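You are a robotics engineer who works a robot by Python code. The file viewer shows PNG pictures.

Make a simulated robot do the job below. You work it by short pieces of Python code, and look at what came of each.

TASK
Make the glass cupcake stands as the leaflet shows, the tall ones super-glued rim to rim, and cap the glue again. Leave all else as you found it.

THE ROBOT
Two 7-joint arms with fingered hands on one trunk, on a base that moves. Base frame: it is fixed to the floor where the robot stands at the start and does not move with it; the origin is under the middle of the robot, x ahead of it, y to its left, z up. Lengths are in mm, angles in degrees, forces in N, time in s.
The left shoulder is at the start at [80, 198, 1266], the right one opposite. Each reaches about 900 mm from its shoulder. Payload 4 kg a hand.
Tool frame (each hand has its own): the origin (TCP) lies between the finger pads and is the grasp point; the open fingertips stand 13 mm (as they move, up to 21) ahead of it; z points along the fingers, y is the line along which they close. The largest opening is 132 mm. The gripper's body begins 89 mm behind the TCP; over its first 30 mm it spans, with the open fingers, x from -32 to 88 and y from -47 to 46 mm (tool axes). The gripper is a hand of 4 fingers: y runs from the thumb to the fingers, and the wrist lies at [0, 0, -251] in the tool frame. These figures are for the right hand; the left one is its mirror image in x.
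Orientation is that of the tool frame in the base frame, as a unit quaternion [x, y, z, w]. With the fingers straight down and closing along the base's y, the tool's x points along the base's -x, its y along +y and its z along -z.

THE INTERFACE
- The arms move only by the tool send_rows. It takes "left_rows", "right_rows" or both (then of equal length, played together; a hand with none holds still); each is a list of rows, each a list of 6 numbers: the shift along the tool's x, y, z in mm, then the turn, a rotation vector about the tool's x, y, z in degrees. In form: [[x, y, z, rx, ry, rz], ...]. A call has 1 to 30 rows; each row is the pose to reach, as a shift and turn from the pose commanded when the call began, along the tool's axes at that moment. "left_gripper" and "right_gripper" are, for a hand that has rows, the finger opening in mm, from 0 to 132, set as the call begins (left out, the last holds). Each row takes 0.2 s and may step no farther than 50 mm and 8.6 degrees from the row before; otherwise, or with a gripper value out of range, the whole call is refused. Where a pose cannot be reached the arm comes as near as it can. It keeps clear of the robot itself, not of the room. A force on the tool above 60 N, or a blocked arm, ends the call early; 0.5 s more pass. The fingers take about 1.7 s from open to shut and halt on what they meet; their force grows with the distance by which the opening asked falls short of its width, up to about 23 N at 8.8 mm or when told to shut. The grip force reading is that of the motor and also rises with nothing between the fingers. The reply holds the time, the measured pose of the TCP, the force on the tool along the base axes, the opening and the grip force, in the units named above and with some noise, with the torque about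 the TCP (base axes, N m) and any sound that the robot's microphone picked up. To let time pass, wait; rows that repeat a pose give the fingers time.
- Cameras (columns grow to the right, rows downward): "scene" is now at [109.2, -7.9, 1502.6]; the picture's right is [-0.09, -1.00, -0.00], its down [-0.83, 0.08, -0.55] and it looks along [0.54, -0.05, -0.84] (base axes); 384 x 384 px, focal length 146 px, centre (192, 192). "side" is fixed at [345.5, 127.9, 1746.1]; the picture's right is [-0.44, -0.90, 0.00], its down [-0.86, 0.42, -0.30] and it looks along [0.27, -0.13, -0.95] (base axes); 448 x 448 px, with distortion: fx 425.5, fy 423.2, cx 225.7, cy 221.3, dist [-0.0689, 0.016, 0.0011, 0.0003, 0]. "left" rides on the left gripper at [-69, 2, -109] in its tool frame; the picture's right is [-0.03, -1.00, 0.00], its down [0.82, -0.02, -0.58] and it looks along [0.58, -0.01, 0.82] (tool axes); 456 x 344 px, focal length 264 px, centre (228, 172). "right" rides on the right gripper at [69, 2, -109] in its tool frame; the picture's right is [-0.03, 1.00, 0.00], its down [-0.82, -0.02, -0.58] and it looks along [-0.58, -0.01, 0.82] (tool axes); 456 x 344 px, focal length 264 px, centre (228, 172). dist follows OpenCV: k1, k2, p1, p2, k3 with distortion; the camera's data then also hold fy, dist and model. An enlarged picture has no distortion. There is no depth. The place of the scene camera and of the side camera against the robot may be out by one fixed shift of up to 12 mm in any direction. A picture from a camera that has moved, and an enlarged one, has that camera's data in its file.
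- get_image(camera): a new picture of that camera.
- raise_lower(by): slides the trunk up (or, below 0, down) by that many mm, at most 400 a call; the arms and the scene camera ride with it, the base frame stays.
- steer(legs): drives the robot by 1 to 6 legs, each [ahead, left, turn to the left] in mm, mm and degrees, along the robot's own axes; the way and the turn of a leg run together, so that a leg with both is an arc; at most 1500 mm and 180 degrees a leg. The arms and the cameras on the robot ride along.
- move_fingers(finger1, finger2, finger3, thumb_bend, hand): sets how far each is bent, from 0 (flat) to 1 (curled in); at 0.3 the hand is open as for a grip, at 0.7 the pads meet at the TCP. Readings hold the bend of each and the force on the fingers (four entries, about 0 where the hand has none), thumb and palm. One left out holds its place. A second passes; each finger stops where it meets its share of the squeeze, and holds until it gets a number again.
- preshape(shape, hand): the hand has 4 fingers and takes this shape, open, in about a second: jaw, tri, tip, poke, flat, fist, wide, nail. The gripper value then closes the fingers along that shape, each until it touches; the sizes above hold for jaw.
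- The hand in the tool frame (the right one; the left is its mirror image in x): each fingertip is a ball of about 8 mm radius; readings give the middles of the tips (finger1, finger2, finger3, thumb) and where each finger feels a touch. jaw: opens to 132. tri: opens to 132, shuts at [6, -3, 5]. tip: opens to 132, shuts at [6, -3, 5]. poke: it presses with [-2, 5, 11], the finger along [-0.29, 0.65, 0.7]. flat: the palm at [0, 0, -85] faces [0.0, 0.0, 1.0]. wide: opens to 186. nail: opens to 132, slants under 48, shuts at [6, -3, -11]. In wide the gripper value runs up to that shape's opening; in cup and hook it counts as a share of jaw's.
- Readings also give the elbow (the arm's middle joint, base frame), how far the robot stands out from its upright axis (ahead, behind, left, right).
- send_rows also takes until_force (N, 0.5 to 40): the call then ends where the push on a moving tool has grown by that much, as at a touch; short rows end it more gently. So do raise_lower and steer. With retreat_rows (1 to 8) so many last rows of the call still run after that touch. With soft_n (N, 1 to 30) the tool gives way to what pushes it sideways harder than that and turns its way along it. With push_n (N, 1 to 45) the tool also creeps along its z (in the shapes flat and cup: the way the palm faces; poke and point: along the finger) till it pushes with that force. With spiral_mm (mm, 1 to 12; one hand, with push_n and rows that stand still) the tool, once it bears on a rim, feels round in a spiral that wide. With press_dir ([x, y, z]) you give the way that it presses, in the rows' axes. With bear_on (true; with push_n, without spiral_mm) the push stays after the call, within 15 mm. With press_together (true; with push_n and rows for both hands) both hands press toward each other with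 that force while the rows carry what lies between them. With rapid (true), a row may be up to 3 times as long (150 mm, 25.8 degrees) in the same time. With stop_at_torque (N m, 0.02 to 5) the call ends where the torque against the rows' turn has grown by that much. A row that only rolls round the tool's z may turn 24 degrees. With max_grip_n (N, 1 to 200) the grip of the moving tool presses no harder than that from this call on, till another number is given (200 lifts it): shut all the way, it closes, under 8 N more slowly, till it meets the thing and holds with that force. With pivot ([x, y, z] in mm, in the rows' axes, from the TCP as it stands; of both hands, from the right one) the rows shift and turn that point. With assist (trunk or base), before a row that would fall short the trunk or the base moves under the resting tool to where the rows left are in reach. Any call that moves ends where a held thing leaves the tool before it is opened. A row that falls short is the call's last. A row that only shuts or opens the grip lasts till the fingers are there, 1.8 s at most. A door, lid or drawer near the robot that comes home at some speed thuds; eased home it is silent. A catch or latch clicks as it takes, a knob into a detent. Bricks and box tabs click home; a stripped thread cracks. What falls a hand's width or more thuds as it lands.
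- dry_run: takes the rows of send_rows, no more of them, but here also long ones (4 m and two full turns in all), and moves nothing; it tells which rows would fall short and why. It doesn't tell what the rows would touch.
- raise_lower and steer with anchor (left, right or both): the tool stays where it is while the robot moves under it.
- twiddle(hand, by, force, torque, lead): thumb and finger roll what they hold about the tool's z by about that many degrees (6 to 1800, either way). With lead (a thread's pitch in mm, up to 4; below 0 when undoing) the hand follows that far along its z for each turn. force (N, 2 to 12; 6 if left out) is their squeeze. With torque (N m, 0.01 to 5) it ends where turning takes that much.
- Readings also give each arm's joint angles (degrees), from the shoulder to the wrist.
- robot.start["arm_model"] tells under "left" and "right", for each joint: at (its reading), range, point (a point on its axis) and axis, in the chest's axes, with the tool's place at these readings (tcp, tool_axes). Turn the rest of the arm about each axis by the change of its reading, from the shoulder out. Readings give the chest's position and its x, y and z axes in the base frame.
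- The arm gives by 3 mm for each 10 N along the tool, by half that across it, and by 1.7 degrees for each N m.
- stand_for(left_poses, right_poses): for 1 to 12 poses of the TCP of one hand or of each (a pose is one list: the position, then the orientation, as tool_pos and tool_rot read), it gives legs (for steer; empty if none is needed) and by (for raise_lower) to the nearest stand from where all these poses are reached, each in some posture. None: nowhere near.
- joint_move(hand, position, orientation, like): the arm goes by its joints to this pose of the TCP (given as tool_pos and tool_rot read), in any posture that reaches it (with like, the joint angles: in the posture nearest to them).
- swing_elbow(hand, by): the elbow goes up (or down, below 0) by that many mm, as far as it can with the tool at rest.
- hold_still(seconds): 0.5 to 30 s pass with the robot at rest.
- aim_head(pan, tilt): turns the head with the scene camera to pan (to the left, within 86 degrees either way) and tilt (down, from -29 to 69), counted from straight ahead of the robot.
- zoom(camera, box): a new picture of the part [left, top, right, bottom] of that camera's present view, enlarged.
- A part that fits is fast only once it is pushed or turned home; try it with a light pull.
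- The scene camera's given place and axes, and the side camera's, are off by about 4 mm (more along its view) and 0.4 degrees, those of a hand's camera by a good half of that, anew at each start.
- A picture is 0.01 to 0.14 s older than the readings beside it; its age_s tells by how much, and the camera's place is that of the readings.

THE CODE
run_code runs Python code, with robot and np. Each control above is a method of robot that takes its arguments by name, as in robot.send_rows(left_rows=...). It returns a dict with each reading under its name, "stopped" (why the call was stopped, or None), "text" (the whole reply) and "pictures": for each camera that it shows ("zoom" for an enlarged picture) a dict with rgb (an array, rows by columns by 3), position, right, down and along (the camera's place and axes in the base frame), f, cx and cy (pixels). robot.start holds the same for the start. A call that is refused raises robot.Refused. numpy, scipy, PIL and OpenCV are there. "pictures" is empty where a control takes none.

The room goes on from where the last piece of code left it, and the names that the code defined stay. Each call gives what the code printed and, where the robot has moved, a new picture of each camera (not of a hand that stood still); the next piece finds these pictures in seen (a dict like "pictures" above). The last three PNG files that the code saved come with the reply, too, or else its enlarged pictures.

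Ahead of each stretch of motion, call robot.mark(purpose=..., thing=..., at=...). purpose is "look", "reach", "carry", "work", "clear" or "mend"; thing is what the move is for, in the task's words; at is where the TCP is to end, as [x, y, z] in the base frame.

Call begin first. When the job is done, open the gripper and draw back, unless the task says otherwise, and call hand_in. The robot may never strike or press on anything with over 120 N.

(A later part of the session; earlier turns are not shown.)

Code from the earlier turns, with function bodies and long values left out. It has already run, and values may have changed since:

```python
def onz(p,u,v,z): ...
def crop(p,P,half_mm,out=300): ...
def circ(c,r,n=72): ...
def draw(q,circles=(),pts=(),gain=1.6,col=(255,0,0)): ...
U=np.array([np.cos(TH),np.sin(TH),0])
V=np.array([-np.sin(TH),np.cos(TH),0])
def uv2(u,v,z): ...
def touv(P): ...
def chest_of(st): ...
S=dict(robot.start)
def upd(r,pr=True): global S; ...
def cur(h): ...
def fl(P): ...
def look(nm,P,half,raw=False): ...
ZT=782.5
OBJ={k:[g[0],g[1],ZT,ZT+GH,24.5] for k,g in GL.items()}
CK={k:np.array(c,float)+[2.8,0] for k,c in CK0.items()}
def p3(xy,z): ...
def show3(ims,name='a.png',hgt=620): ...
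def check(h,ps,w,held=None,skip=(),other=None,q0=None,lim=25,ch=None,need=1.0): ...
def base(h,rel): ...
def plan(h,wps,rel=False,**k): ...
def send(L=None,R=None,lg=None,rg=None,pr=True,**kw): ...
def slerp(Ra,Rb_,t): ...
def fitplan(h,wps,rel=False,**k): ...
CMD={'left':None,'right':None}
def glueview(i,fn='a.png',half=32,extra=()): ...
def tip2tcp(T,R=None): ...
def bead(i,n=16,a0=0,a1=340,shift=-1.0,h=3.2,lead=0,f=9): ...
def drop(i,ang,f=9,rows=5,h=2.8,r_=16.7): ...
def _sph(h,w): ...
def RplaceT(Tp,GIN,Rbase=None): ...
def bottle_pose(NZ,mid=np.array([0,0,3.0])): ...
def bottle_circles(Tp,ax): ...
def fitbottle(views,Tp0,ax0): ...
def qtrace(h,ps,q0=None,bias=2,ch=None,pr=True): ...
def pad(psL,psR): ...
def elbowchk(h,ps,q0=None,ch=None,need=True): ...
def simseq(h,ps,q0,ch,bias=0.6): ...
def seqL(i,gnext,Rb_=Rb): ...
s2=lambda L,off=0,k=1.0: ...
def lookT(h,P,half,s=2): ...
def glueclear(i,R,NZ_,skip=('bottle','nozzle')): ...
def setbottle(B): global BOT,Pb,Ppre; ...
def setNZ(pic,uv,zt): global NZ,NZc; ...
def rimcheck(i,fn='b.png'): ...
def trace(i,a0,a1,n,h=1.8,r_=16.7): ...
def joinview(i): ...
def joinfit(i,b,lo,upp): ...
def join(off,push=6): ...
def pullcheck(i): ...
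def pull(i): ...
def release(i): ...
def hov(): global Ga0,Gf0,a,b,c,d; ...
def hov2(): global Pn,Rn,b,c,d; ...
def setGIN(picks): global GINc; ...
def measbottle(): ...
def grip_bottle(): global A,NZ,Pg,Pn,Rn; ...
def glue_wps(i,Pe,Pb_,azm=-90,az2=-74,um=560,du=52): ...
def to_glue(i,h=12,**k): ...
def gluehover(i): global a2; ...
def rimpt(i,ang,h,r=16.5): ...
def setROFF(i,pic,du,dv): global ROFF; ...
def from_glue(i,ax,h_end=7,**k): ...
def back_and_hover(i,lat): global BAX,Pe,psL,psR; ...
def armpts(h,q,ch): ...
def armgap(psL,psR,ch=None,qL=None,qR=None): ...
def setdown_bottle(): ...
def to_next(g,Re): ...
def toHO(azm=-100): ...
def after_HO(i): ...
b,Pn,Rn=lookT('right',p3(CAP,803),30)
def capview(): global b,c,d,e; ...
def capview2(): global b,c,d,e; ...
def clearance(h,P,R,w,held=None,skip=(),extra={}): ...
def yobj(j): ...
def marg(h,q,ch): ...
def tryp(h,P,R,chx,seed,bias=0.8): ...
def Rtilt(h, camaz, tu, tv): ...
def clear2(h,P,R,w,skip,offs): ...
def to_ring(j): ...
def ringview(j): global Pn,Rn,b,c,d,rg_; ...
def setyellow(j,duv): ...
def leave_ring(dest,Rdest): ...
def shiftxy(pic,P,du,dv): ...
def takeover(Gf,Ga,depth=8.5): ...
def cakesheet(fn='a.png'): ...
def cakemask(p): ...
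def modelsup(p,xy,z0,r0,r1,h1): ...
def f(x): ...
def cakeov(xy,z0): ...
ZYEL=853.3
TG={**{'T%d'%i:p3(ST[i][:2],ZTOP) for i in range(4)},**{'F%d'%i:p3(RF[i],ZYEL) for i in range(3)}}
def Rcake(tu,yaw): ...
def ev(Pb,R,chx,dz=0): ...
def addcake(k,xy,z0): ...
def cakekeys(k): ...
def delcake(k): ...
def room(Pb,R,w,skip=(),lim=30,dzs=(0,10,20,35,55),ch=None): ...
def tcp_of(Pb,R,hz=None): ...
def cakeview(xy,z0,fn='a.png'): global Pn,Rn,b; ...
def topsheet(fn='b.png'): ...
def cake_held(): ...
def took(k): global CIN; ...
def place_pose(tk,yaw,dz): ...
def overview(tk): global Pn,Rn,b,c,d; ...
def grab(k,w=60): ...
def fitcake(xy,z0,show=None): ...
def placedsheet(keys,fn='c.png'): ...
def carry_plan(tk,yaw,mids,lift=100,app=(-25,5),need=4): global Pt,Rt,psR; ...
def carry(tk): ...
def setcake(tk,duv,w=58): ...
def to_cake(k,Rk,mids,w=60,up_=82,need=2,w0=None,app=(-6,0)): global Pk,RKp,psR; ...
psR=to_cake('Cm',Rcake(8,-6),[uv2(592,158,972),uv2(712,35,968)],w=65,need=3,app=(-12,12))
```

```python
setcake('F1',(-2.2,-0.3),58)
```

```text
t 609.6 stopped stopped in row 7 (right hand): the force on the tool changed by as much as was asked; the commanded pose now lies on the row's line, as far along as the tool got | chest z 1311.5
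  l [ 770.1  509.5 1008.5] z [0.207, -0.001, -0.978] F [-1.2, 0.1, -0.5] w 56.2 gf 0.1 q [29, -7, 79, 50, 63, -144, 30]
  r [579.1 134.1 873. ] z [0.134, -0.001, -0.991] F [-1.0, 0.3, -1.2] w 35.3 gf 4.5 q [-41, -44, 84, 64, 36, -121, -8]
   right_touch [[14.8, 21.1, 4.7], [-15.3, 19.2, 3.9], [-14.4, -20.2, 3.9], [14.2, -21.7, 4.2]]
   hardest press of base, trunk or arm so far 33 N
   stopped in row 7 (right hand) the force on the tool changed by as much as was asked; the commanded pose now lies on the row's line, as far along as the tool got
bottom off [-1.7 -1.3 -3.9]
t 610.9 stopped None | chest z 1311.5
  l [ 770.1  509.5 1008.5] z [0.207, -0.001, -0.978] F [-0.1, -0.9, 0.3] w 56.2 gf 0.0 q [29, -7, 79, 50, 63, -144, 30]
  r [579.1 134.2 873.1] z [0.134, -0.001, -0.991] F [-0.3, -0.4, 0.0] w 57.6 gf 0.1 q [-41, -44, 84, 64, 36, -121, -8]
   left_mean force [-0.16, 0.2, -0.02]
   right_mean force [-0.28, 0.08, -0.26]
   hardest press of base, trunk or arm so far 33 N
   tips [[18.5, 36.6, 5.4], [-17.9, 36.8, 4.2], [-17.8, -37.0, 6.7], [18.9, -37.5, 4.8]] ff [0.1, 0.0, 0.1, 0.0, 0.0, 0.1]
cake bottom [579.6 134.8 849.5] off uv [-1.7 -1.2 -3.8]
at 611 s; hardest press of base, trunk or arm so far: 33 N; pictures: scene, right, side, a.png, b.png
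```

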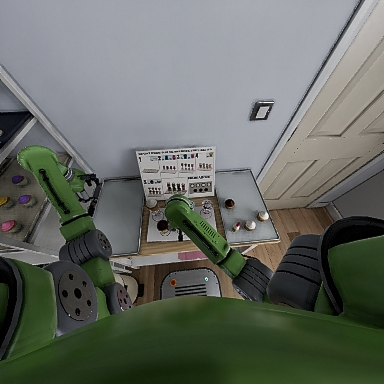

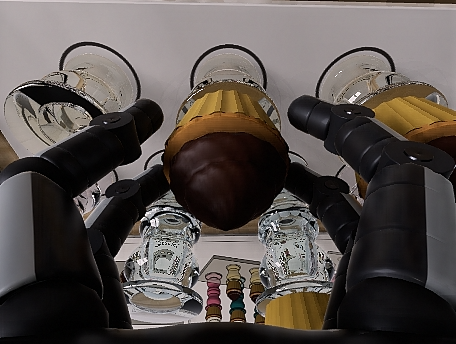

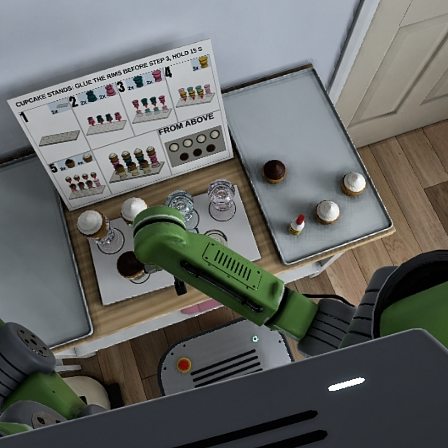

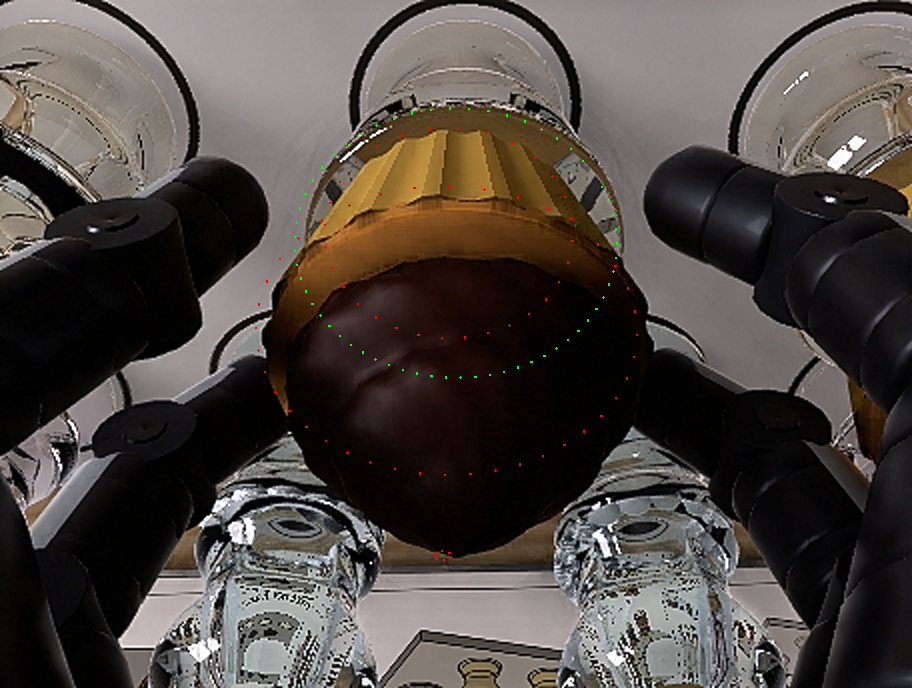

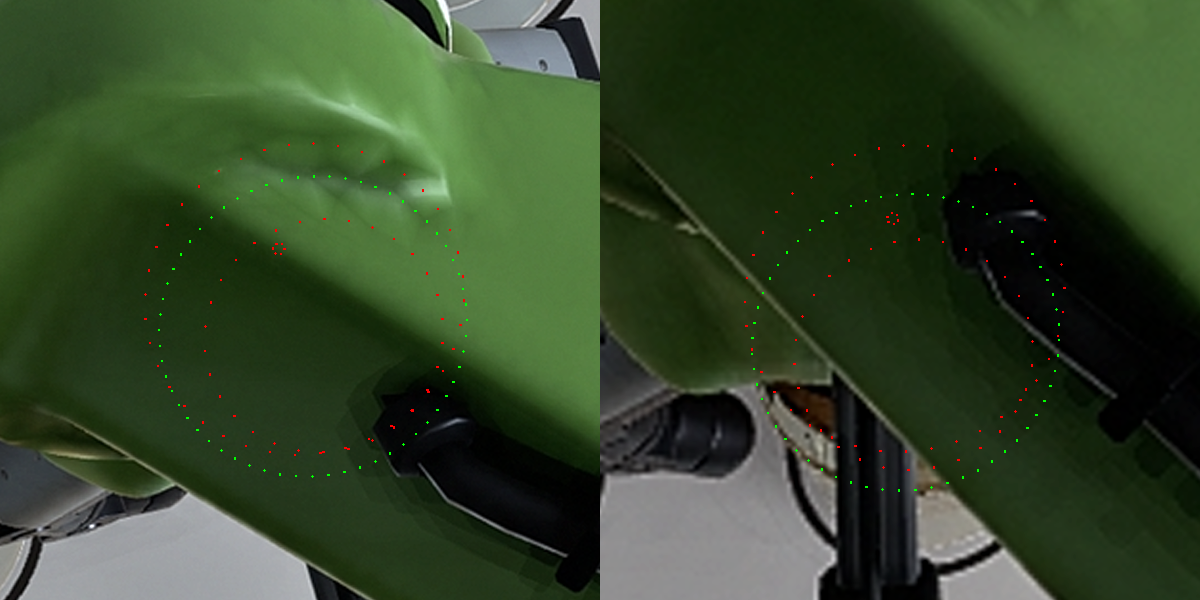

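```python
ch0=chest_of(S); print(touv(ch0[0]), np.degrees(np.arctan2(ch0[1][1,0],ch0[1][0,0])))
for back in (110,130):
    chB=(ch0[0]-back*ch0[1][:,0],ch0[1]); print('back',back)
    for k,tu,yaw in(('Wr',6,-10),('Wn',5,0),('Wn',5,-25),('Wn',5,25),('Wn',3,-40),('Cn',8,0)):
        print(k,tu,yaw,end=''); room(p3(CK[k],ZT),Rcake(tu,yaw),64,skip=cakekeys(k)+(cakekeys('Wr') if k!='Wr' else ())+('table',),ch=chB,lim=28)
    for tk in('T2','T3','F2'):
        print(tk,end=''); room(TG[tk],Rcake(6,0),58,skip=(tk,tk+'f'),ch=chB,lim=12,dzs=(0,15,30,50,85))
print(touv(p3(OBJ['bottle'][:2],0)))
```

```text
[ 203.4  182.8 1311.5] -6.113711466353896
back 110
Wr 6 -10   e0 m65 check right 5 rows; ik (0.0, 0.0, 4) q [  30.5    2.1   47.4   56.3   45.9 -124.8  -66.1] {'Wn': (9.7, 0, 16), 'Wn_t': (16.4, 0, 17), 'Wn_p': (23.3, 0, 17), 'Wn_b': (19.9, 0, 16), 'Wn_m': (13.1, 0, 16)}
Wn 5 0   e0 m14 check right 5 rows; ik (0.0, 0.0, 4) q [  22.8  -16.6   56.4   69.4   50.5 -132.1  -63.6] {'bottle': (7.3, 0, 17), 'nozzle': (12.2, 0, 17)}
Wn 5 -25   e0 m11 check right 5 rows; ik (0.0, 0.0, 4) q [  21.4  -18.2   59.1   67.6   46.9 -130.2  -39.2] {'bottle': (3.4, 0, 17), 'nozzle': (7.6, 0, 17)}
Wn 5 25   e0 m21 check right 5 rows; ik (0.0, 0.0, 4) q [  24.   -14.3   53.9   70.1   54.5 -135.2  -87. ] {'bottle': (6.0, 1, 6), 'nozzle': (8.8, 2, 7)}
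Wn 3 -40   e0 m14 check right 5 rows; ik (0.0, 0.0, 4) q [  21.   -17.3   61.6   63.    47.2 -131.7  -23. ] {'bottle': (14.9, 0, 17), 'nozzle': (20.1, 0, 17)}
Cn 8 0   e0 m76 check right 5 rows; ik (0.0, 0.0, 4) q [   8.6    9.5   42.4   52.3   41.3 -118.5  -58.1] {'lips': (6.8, 0, 15)}
T2   e0 m54 check right 5 rows; ik (0.0, 0.0, 4) q [ -20.2    7.8   74.2   36.6   58.5 -148.7   -9.9] {'KT1': (5.6, 0, 6), 'KT1_m': (7.7, 0, 6)}
T3   e0 m49 check right 5 rows; ik (0.0, 0.0, 4) q [  -9.4   -0.7   80.5   40.6   62.6 -152.1  -17.2] {}
F2   e0 m37 check right 5 rows; ik (0.0, 0.0, 4) q [ -18.7  -22.7   80.6   60.6   58.3 -148.3  -11.6] {'KF1': (5.5, 0, 6), 'KF1_m': (7.6, 0, 6)}
back 130
Wr 6 -10   e0 m79 check right 5 rows; ik (0.0, 0.0, 4) q [  29.2    6.9   44.6   53.2   44.6 -122.8  -66.1] {'Wn': (9.7, 0, 16), 'Wn_t': (16.4, 0, 17), 'Wn_p': (23.3, 0, 17), 'Wn_b': (19.9, 0, 16), 'Wn_m': (13.1, 0, 16)}
Wn 5 0   e0 m26 check right 5 rows; ik (0.0, 0.0, 4) q [  21.7  -12.2   54.8   65.9   49.5 -130.9  -63.4] {'bottle': (7.3, 0, 17), 'nozzle': (12.2, 0, 17)}
Wn 5 -25   e0 m23 check right 5 rows; ik (0.0, 0.0, 4) q [  20.4  -13.7   57.6   63.9   46.  -129.   -38.9] {'bottle': (3.4, 0, 17), 'nozzle': (7.6, 0, 17)}
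Wn 5 25   e0 m33 check right 5 rows; ik (0.0, 0.0, 4) q [  22.8   -9.9   52.1   66.7   53.5 -133.8  -86.9] {'bottle': (6.0, 1, 6), 'nozzle': (8.8, 2, 7)}
Wn 3 -40   e0 m26 check right 5 rows; ik (0.0, 0.0, 4) q [  20.   -12.6   59.8   59.3   46.3 -130.4  -22.8] {'bottle': (14.9, 0, 17), 'nozzle': (20.1, 0, 17)}
Cn 8 0   e0 m88 check right 5 rows; ik (0.0, 0.0, 4) q [   8.2   15.2   38.5   48.8   39.9 -116.1  -59.2] {'lips': (6.8, 0, 15)}
T2   e0 m58 check right 5 rows; ik (0.0, 0.0, 4) q [ -19.4   13.7   69.    34.9   56.6 -146.2  -12.6] {'KT1': (5.6, 0, 6), 'KT1_m': (7.7, 0, 6)}
T3   e0 m56 check right 5 rows; ik (0.0, 0.0, 4) q [  -9.     5.4   75.5   38.5   60.8 -149.9  -19.5] {}
F2   e0 m39 check right 5 rows; ik (0.0, 0.0, 4) q [ -17.8  -17.2   78.    57.2   57.4 -147.   -13.5] {'KF1': (5.5, 0, 6), 'KF1_m': (7.6, 0, 6)}
[542.4 -81.3   0. ]
at 611 s; hardest press of base, trunk or arm so far: 33 N; pictures: none, as the robot has not moved
```

```python
Rk=Rcake(6,-8); RKp=Rk; Pk=tcp_of(p3(CK['Wr'],ZT),Rk); ahead=ch0[1][:,0]*[1,1,0]
PR0,RR0=base('right',False); Ph=Pk+[0,0,100]+130*ahead
psR=fitplan('right',[(PR0+[0,0,30],RR0,10),(PR0+[0,0,85],RR0,24),(uv2(690,65,968),slerp(RR0,Rk,0.4),40),(uv2(730,-100,950),Rk,42),(Ph,Rk,32)])
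check('right',psR,58,need=2,lim=24); elbowchk('right',psR)
robot.mark(purpose='reach',thing='white cupcake at the right of the tray',at=fl(Pk))
r=send(R=psR); assert not r['stopped']
placedsheet(['T0','T1','F0','F1'],'b.png')
```

```text
right cmd [579.1 135.2 873.6] meas-cmd [-0.  -1.  -0.5] rot [-0.02, 0.15, -0.12]
 check right 21 rows; ik (0.0, 0.0, 20) q [  29.4    4.7   56.    47.8   48.7 -129.2  -64.1] {'F2f': (20.9, 0, 10), 'F1': (14.4, 0, 15), 'F1f': (11.4, 0, 15), 'KT1': (23.8, 6, 5), 'KF0': (6.6, 0, 6), 'KF0_b': (20.1, 0, 6), 'KF0_m': (9.0, 0, 6), 'KF0_t': (14.0, 0, 7), 'KF0_p': (18.2, 0, 7), 'KF1': (2.7, 2, 10), 'KF1_b': (5.7, 0, 10), 'KF1_m': (6.2, 2, 0), 'KF1_t': (12.7, 3, 0), 'KF1_p': (22.7, 4, 10)}
    right minJ2 -47 at 4; trunk margin 15 at 12 [20.0, 197.0, -157.0] |J6|min 121 end [29, 4, 58, 46, 48, -128, -65]
t 616.3 stopped None | chest z 1311.3
  l [ 770.2  507.8 1009.2] z [0.207, -0.001, -0.978] F [0.1, 0.1, -1.2] w 56.2 gf 0.0 q [29, -7, 79, 50, 63, -144, 30]
  r [ 693.2 -328.7  906.5] z [0.102, -0.018, -0.995] F [0.1, 0.2, 0.3] w 57.7 gf 0.2 q [29, 2, 63, 42, 46, -126, -66]
   hardest press of base, trunk or arm so far 33 N
at 616 s; hardest press of base, trunk or arm so far: 33 N; pictures: scene, right, side, b.png
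```

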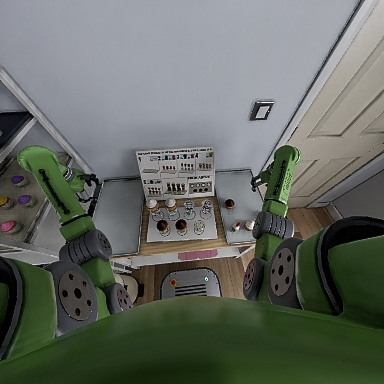

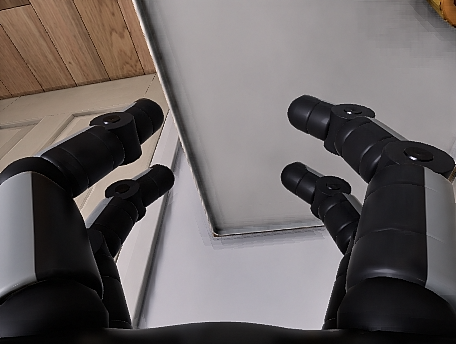

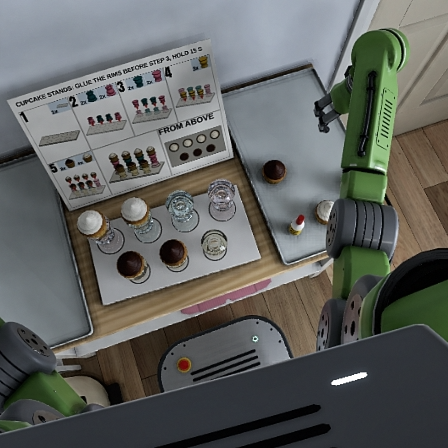

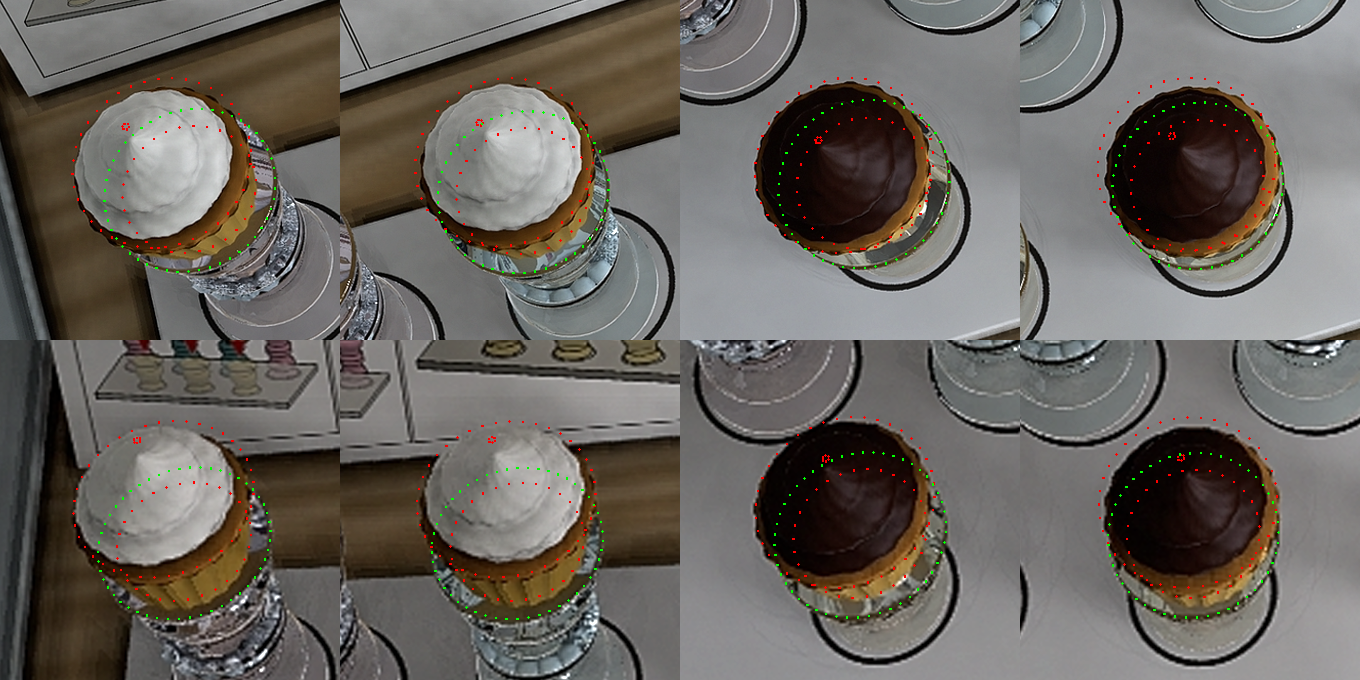

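```python
addcake('KF1',(TG['F1']-1.5*U-3*V)[:2],ZYEL-1)
r=upd(robot.steer(legs=[[-130,0,0]])); CMD['left']=None; CMD['right']=None
ch0=chest_of(S); print(touv(ch0[0]))
cakeview(CK['Wr'],ZT); placedsheet(['T1','T2','T3','F2'],'b.png')
```

```text
t 618.2 stopped None | chest z 1312.0
  l [ 640.3  522.9 1007.8] z [0.204, -0.001, -0.979] F [-0.6, -0.6, -0.3] w 56.2 gf 0.0 q [29, -7, 79, 50, 63, -144, 30]
  r [ 565.8 -313.3  906.1] z [0.102, -0.018, -0.995] F [-0.4, 0.4, -0.2] w 57.7 gf 0.0 q [29, 2, 63, 42, 46, -126, -66]
   hardest press of base, trunk or arm so far 33 N
[  74.2  181.9 1312. ]
at 618 s; hardest press of base, trunk or arm so far: 33 N; pictures: scene, right, left, side, a.png, b.png
```

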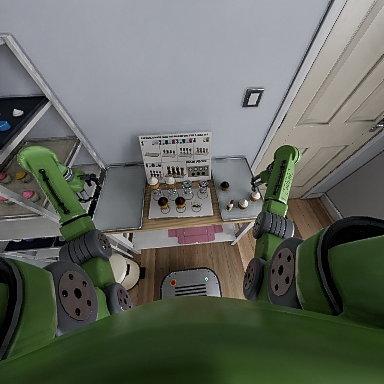

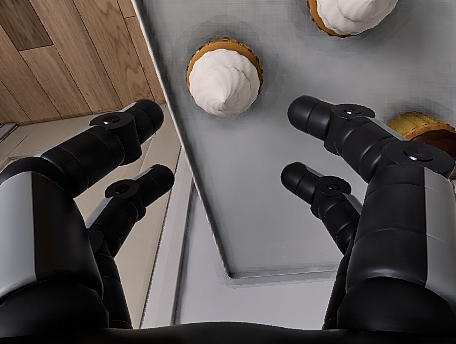

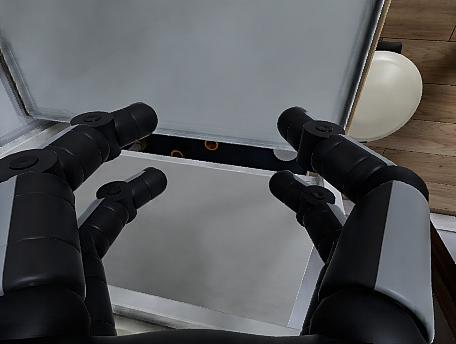

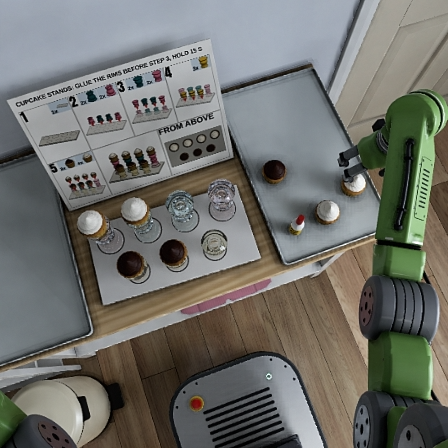

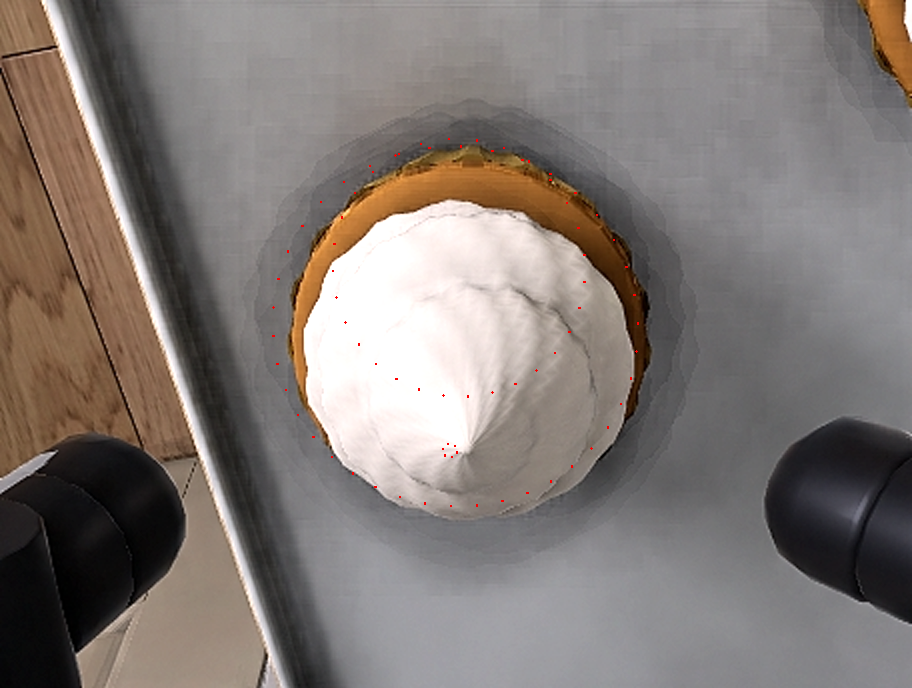

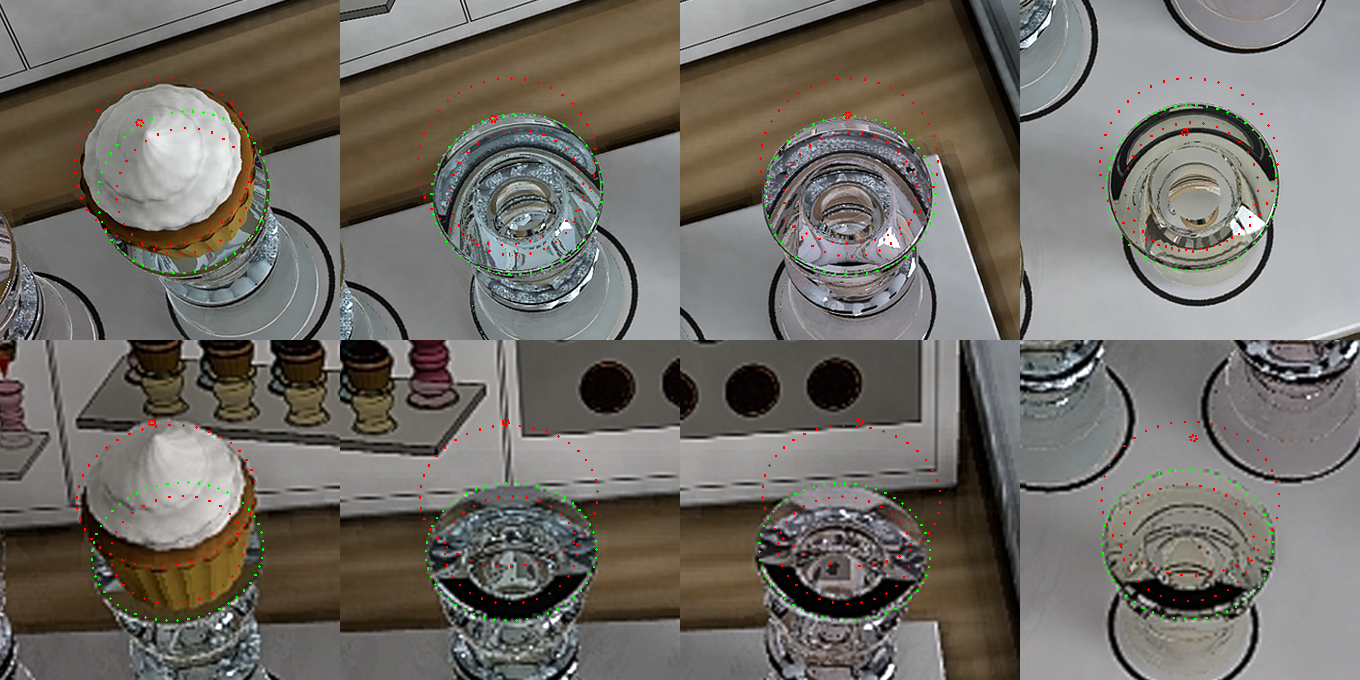

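```python
print([np.round(touv(np.array(onz(b,u,v,792))),1).tolist() for u,v in((58,0),(165,340),(278,680))])
Pk=tcp_of(p3(CK['Wr'],ZT)+0.8*V,Rk,21.5)
psR=plan('right',[(Pk+[0,0,40],Rk,20),(Pk,Rk,14)]); check('right',psR,61,need=2); elbowchk('right',psR)
print(np.round([touv(Pk+Rk@[x,-38.5,5]) for x in(-18,18)],1))
```

```text
[[543.9, -302.8, 792.0], [595.9, -304.0, 792.0], [671.4, -304.5, 792.0]]
   right cmd [ 566.1 -313.8  906.5] meas-cmd [-0.3  0.5 -0.4] rot [0.03, 0.03, -0.08]
 check right 8 rows; ik (0.0, 0.0, 7) q [  29.5    4.8   48.3   41.1   36.5 -107.5  -76.8] {'table': (11.6, 7, 10), 'Wn': (9.3, 7, 16), 'Wr': (3.6, 6, 0), 'Wn_t': (16.5, 7, 17), 'Wn_p': (22.2, 7, 17), 'Wr_t': (13.6, 4, 0), 'Wr_p': (23.6, 3, 0), 'Wn_b': (21.0, 7, 16), 'Wn_m': (12.3, 6, 16), 'Wr_b': (7.0, 7, 10), 'Wr_m': (7.1, 5, 0)}
    right minJ2 2 at 0; trunk margin 57 at 0 [84.0, 200.0, -167.0] |J6|min 108 end [29, 5, 48, 42, 37, -108, -77]
[[ 609.  -291.4  805.9]
 [ 573.6 -286.4  802.1]]
at 618 s; hardest press of base, trunk or arm so far: 33 N; pictures: scene, side
```

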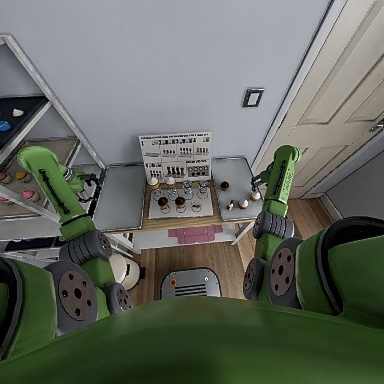

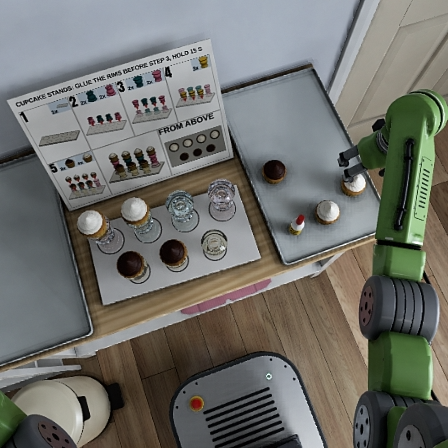

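```python
grab('Wr',61)
carry_plan('T2',8,[uv2(610,-120,975),uv2(640,50,980)],lift=110,app=(-25,0),need=None)
```

```text
t 620.0 stopped None | chest z 1313.7
  l [ 640.7  522.8 1007.9] z [0.206, -0.003, -0.979] F [-0.5, 0.4, 0.0] w 56.2 gf 0.1 q [29, -7, 79, 50, 63, -144, 30]
  r [ 565.5 -314.5  807.6] z [0.1, -0.017, -0.995] F [0.1, 0.0, -0.6] w 60.8 gf 0.0 q [29, 4, 48, 41, 36, -108, -77]
   hardest press of base, trunk or arm so far 33 N
err [ 0.4  0.1 -1.4]
t 622.0 stopped None | chest z 1313.7
  l [ 643.1  521.9 1009.3] z [0.206, -0.003, -0.979] F [1.1, 0.4, -0.5] w 56.2 gf 0.1 q [29, -7, 79, 50, 63, -144, 30]
  r [ 565.6 -314.4  807.5] z [0.102, -0.017, -0.995] F [-0.3, 0.3, 0.2] w 38.4 gf 3.4 q [29, 4, 48, 42, 36, -108, -77]
   left_mean force [-0.16, -0.11, 0.18]
   right_mean force [0.06, -0.17, 0.07]
   right_touch [[15.0, 22.7, 3.8], [-14.1, 19.9, 2.9], [-14.4, -20.9, 4.3], [15.2, -22.7, 3.7]]
   hardest press of base, trunk or arm so far 33 N
   tips [[17.7, 27.0, 4.7], [-17.9, 24.7, 4.6], [-18.1, -25.1, 4.9], [19.6, -28.2, 4.9]] ff [3.3, 2.1, 2.8, 0.0, 2.2, 0.1]
 CIN [ 2.4 -0.3 24.9] by cameras [ 2.4 -1.  24.9] h 20.218238324924414
 check right 22 rows; ik (0.0, 0.0, 21) q [ -19.6    8.4   66.5   32.8   43.5 -128.1  -24.9] {'table': (9.8, 0, 29), 'Wn': (17.9, 0, 16), 'Wn_t': (23.6, 0, 17), 'T2': (8.0, 21, 27), 'T2f': (8.0, 21, 27), 'Wn_m': (18.6, 0, 16), 'KT1': (16.6, 21, 6), 'KT1_m': (15.6, 21, 6), 'KT1_t': (21.0, 21, 6), 'KT1_p': (23.1, 21, 7)}
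    right minJ2 -8 at 11; trunk margin 31 at 10 [56.0, 191.0, -166.0] |J6|min 108 end [-20, 8, 69, 30, 43, -127, -26]
release: check right 5 rows; ik (0.0, 0.0, 4) q [ -19.6   10.5   73.7   27.8   48.2 -135.2  -20.3] {'T2': (14.6, 0, 10), 'T2f': (11.5, 0, 10), 'KT1': (4.2, 0, 6), 'KT1_m': (6.6, 0, 6), 'KT1_t': (12.3, 0, 7)}
at 622 s; hardest press of base, trunk or arm so far: 33 N; pictures: scene, right, side, a.png
```

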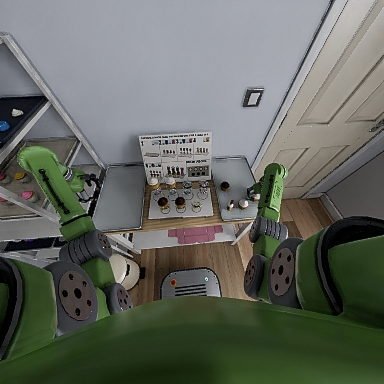

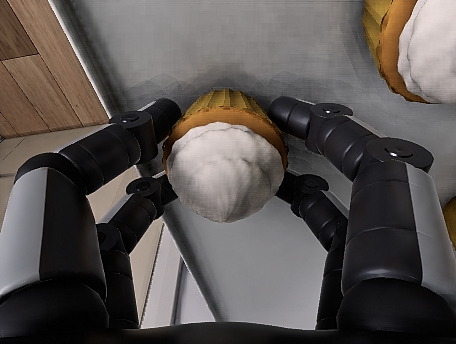

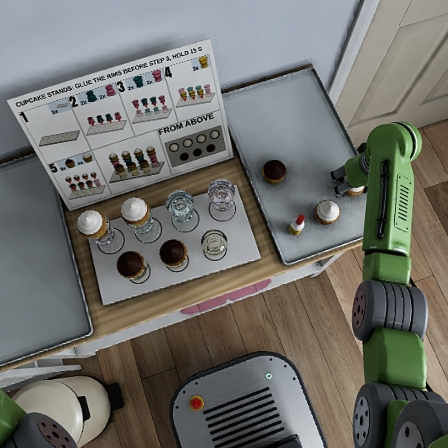

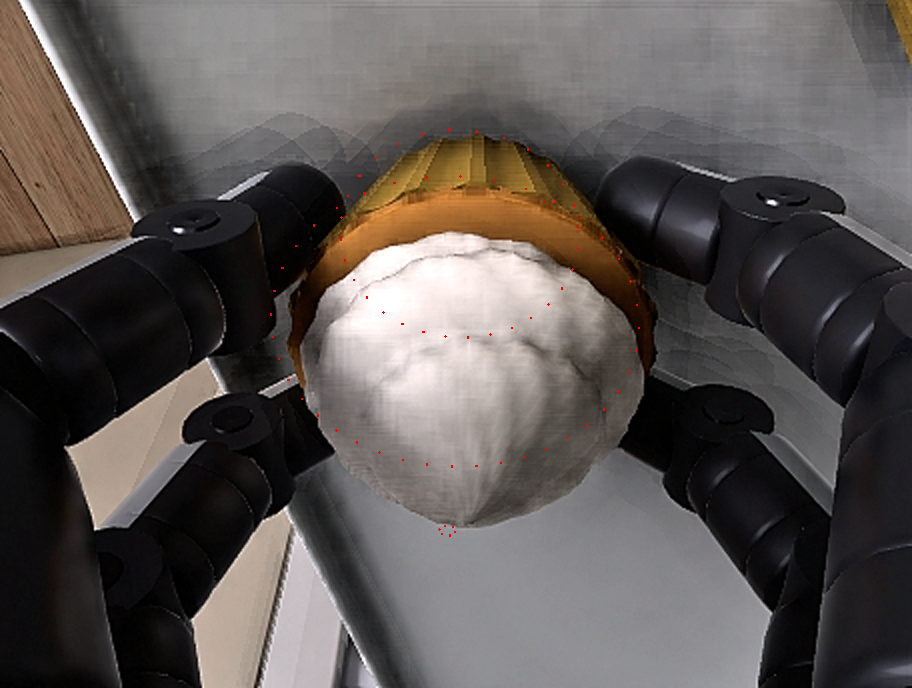

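```python
carry('T2')
```

```text
t 627.8 stopped None | chest z 1312.1
  l [ 640.4  523.8 1008.7] z [0.206, -0.003, -0.979] F [0.1, -0.5, -0.3] w 56.2 gf 0.1 q [29, -7, 79, 50, 63, -144, 30]
  r [661.   79.3 948.8] z [0.1, -0.006, -0.995] F [0.7, 0.2, -0.3] w 37.6 gf 3.6 q [-19, 8, 71, 28, 42, -126, -26]
   right_touch [[15.3, 22.3, 4.3], [-13.9, 20.0, 3.5], [-14.2, -20.8, 3.6], [13.9, -22.8, 4.0]]
   hardest press of base, trunk or arm so far 33 N
cake bottom [661.   78.8 923.8] off uv [ 0.1 -1.5 10.3]
at 628 s; hardest press of base, trunk or arm so far: 33 N; pictures: scene, right, side, a.png, b.png
```

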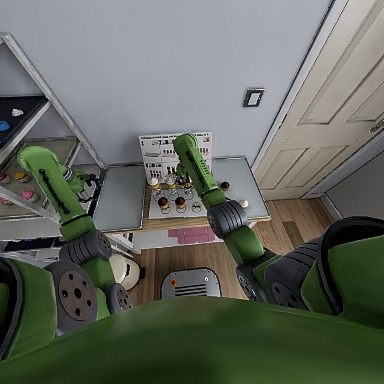

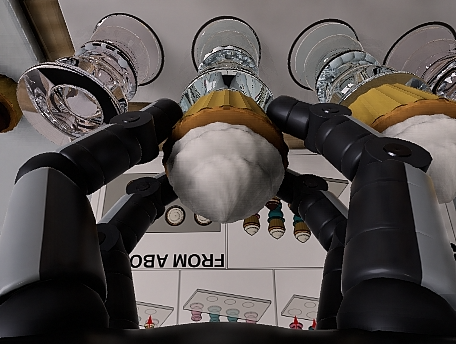

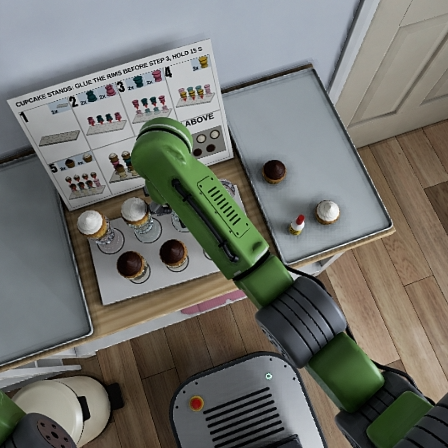

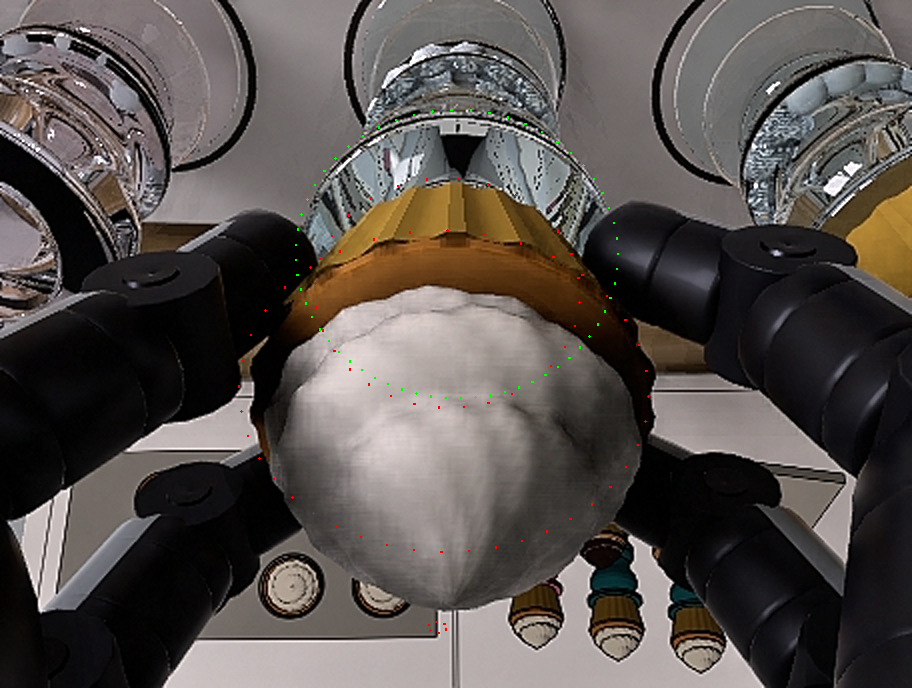

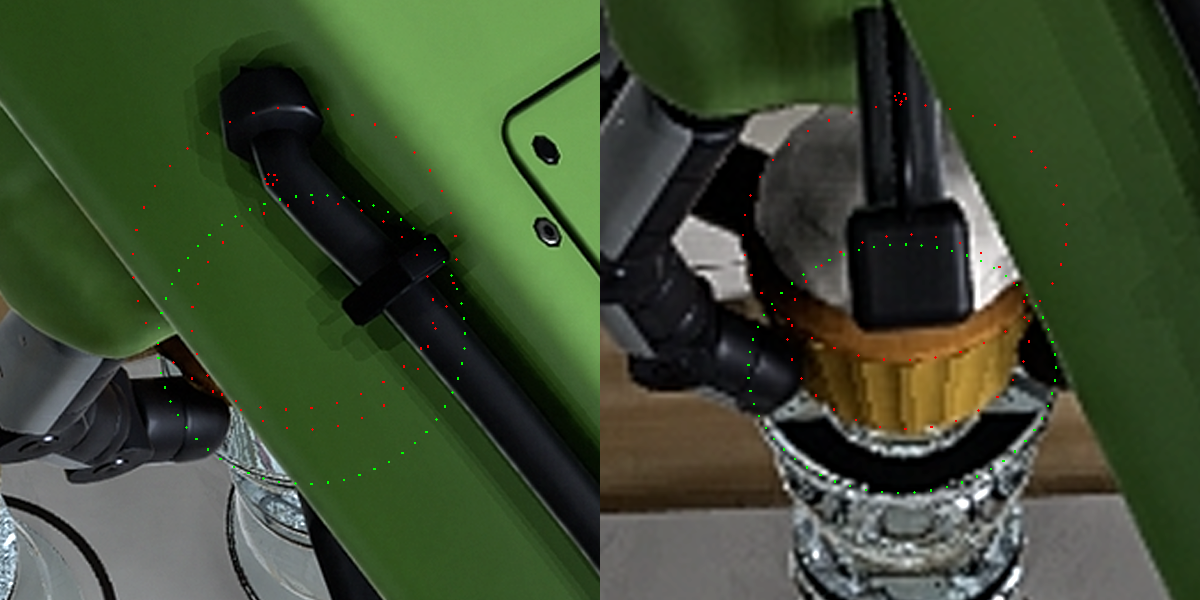

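```python
setcake('T2',(-0.2,0.5),57)
```

```text
t 629.6 stopped stopped in row 7 (right hand): the force on the tool changed by as much as was asked; the commanded pose now lies on the row's line, as far along as the tool got | chest z 1312.1
  l [ 640.6  523.8 1008.6] z [0.206, -0.003, -0.979] F [-1.4, -0.4, 0.1] w 56.2 gf 0.1 q [29, -7, 79, 50, 63, -144, 30]
  r [660.   79.8 935.7] z [0.098, -0.007, -0.995] F [0.0, 0.0, 0.2] w 37.8 gf 3.6 q [-20, 7, 69, 29, 41, -124, -27]
   right_touch [[15.0, 21.4, 4.2], [-13.9, 20.4, 2.1], [-14.3, -21.9, 4.3], [14.6, -22.6, 3.9]]
   hardest press of base, trunk or arm so far 33 N
   stopped in row 7 (right hand) the force on the tool changed by as much as was asked; the commanded pose now lies on the row's line, as far along as the tool got
bottom off [-1.  -1.1 -2.8]
t 630.8 stopped None | chest z 1312.1
  l [ 640.5  523.9 1008.6] z [0.206, -0.003, -0.979] F [0.5, -0.3, 0.2] w 56.2 gf 0.1 q [29, -7, 79, 50, 63, -144, 30]
  r [660.   79.8 935.9] z [0.098, -0.007, -0.995] F [-0.2, 0.0, 0.5] w 55.9 gf 0.2 q [-20, 7, 69, 29, 41, -124, -27]
   left_mean force [0.29, -0.09, 0.11]
   right_mean force [-0.11, 0.16, 0.1]
   hardest press of base, trunk or arm so far 33 N
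   tips [[18.2, 35.3, 4.3], [-18.5, 35.9, 4.8], [-17.5, -36.4, 5.7], [18.6, -36.5, 4.7]] ff [0.0, 0.0, 0.0, 0.0, 0.0, 0.0]
cake bottom [660.   79.3 910.9] off uv [-1.  -1.1 -2.6]
at 631 s; hardest press of base, trunk or arm so far: 33 N; pictures: scene, right, side, a.png, b.png
```

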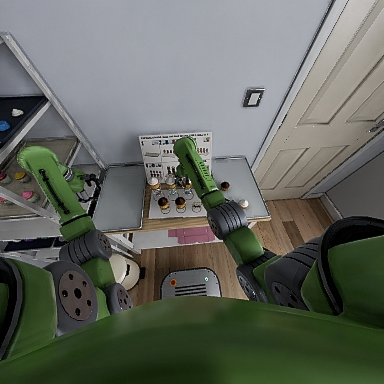

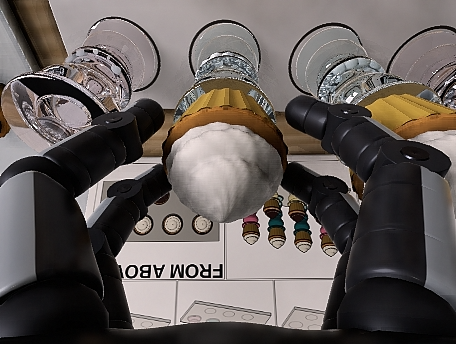

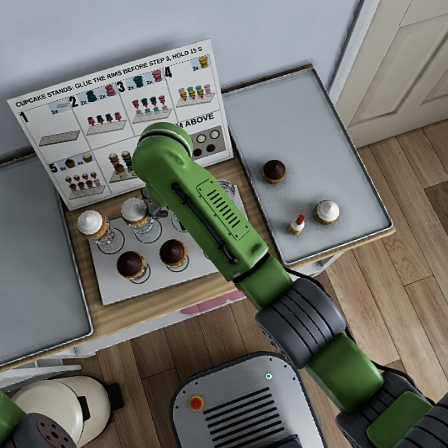

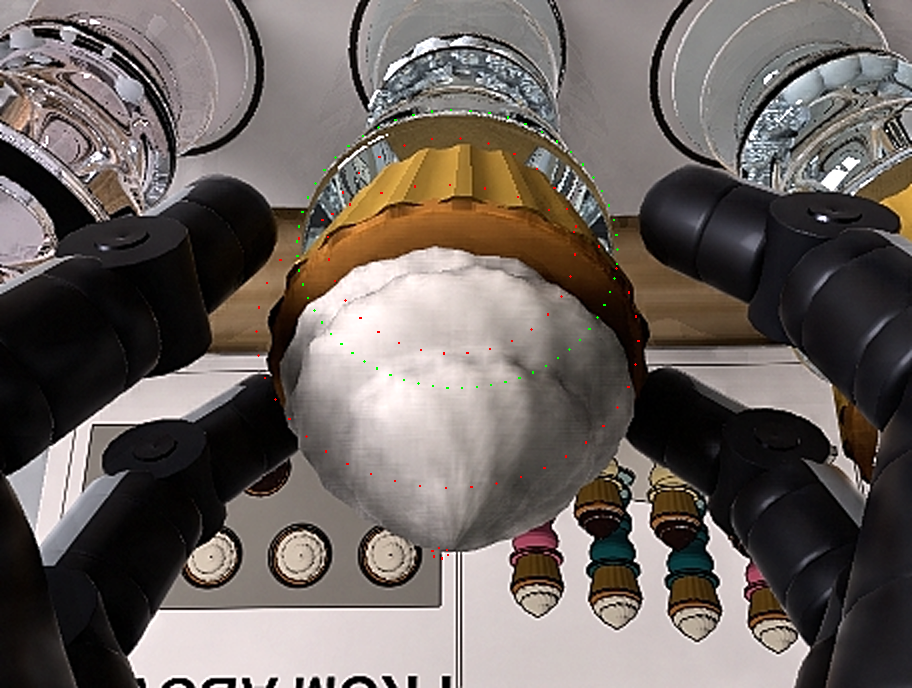

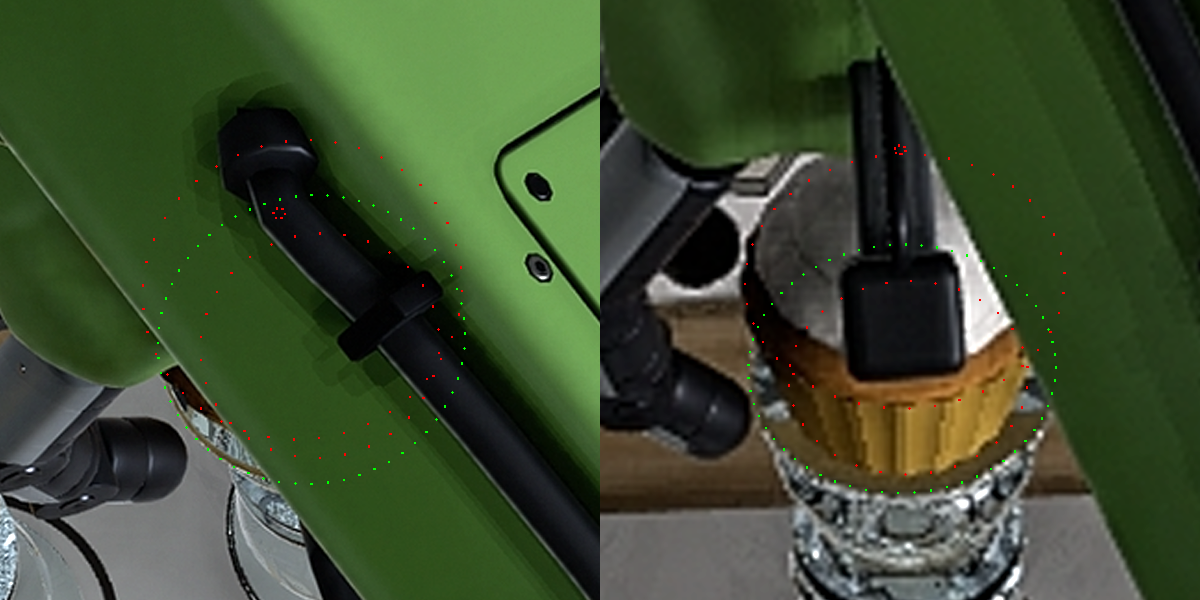

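```python
for tu,yaw in((4,-45),(4,-55),(4,45),(4,55)):
    print(tu,yaw,end=''); room(p3(CK['Wn'],ZT),Rcake(tu,yaw),63,skip=cakekeys('Wn')+('table',),ch=ch0,lim=35,dzs=(0,15,30,50,80,110))
p=crop(look('side',p3(OBJ['bottle'][:2],830),70),p3(OBJ['bottle'][:2],830),65,500); p2=crop(look('scene',p3(OBJ['bottle'][:2],830),70),p3(OBJ['bottle'][:2],830),65,500)
ov=[circ((*OBJ['bottle'][:2],ZT),14,30),circ((*OBJ['bottle'][:2],879),4,12)]
show3([draw(x,ov,gain=1.3) for x in(p,p2)],'a.png',500)
```

```text
4 -45   e0 m23 check right 6 rows; ik (0.0, 0.0, 5) q [  19.8  -15.5   70.5   57.5   52.2 -140.   -11.1] {'lips': (32.2, 0, 10), 'bottle': (18.3, 0, 17), 'nozzle': (23.4, 0, 18)}
4 -55   e0 m23 check right 6 rows; ik (0.0, 0.0, 5) q [  19.4  -15.5   71.4   56.2   51.3 -139.8   -1.2] {'lips': (30.2, 0, 10), 'bottle': (27.7, 0, 17), 'nozzle': (30.3, 0, 18)}
4 45   e0 m39 check right 6 rows; ik (0.0, 0.0, 5) q [  23.   -10.3   62.9   61.9   64.6 -148.5  -95.5] {'lips': (32.2, 0, 15), 'bottle': (13.2, 1, 6), 'nozzle': (19.4, 1, 7)}
4 55   e0 m42 check right 6 rows; ik (0.0, 0.0, 5) q [  23.2   -9.3   62.    61.7   66.2 -150.2 -104.2] {'lips': (30.2, 0, 15), 'bottle': (20.4, 0, 6), 'nozzle': (27.4, 2, 6)}
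at 631 s; hardest press of base, trunk or arm so far: 33 N; pictures: a.png
```

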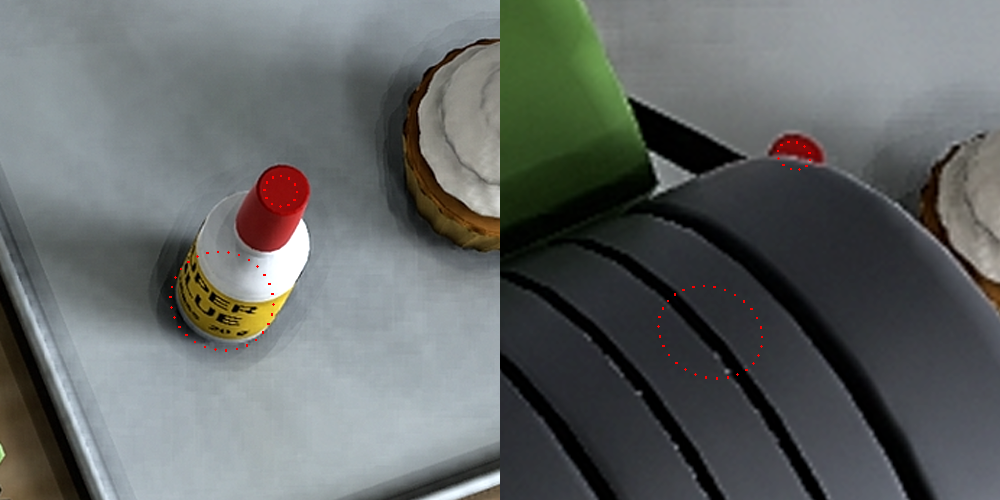

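```python
psR=to_cake('Wn',Rcake(4,-52),[uv2(635,-20,1015),uv2(580,-160,975)],w=60,need=2.5,app=(3,-4))
print(len(psR)); grab('Wn',60)
```

```text
right cmd [660.7  81.5 935. ] meas-cmd [-0.7 -1.7  0.9] rot [-0.17, 0.3, 0.08]
 check right 23 rows; ik (0.0, 0.0, 22) q [  19.5  -15.2   61.7   49.7   35.2 -113.4  -20.1] {'table': (9.7, 22, 10), 'Wn': (4.0, 22, 5), 'Wn_t': (14.0, 19, 5), 'Wn_p': (23.8, 18, 15), 'T3f': (23.7, 0, 10), 'T2': (15.1, 0, 10), 'T2f': (12.3, 0, 10), 'T1f': (21.6, 0, 5), 'Wn_b': (7.1, 22, 15), 'Wn_m': (7.5, 19, 15), 'KT1': (3.9, 0, 6), 'KT1_b': (17.2, 0, 5), 'KT1_m': (5.7, 0, 6), 'KT1_t': (12.2, 1, 6), 'KT1_p': (15.6, 0, 7), 'KT2': (1.6, 0, 10), 'KT2_b': (4.7, 0, 10), 'KT2_m': (5.1, 2, 10), 'KT2_t': (11.6, 3, 10), 'KT2_p': (21.6, 3, 10)}
Traceback (most recent call last):
  File "code243", line 1, in <module>
    psR=to_cake('Wn',Rcake(4,-52),[uv2(635,-20,1015),uv2(580,-160,975)],w=60,need=2.5,app=(3,-4))
  File "code222", line 5, in to_cake
    psR=fitplan('right',wps); check('right',psR,w,need=need,lim=24); Q,m=elbowchk('right',psR); return psR
                              ~~~~~^^^^^^^^^^^^^^^^^^^^^^^^^^^^^^^^
  File "code33", line 27, in check
    if need is not None: assert min(v[0] for v in best.values())>=need,'too close'
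                                ^^^^^^^^^^^^^^^^^^^^^^^^^^^^^^^^^^^^^^
AssertionError: too close
at 631 s; hardest press of base, trunk or arm so far: 33 N; pictures: scene, side
```

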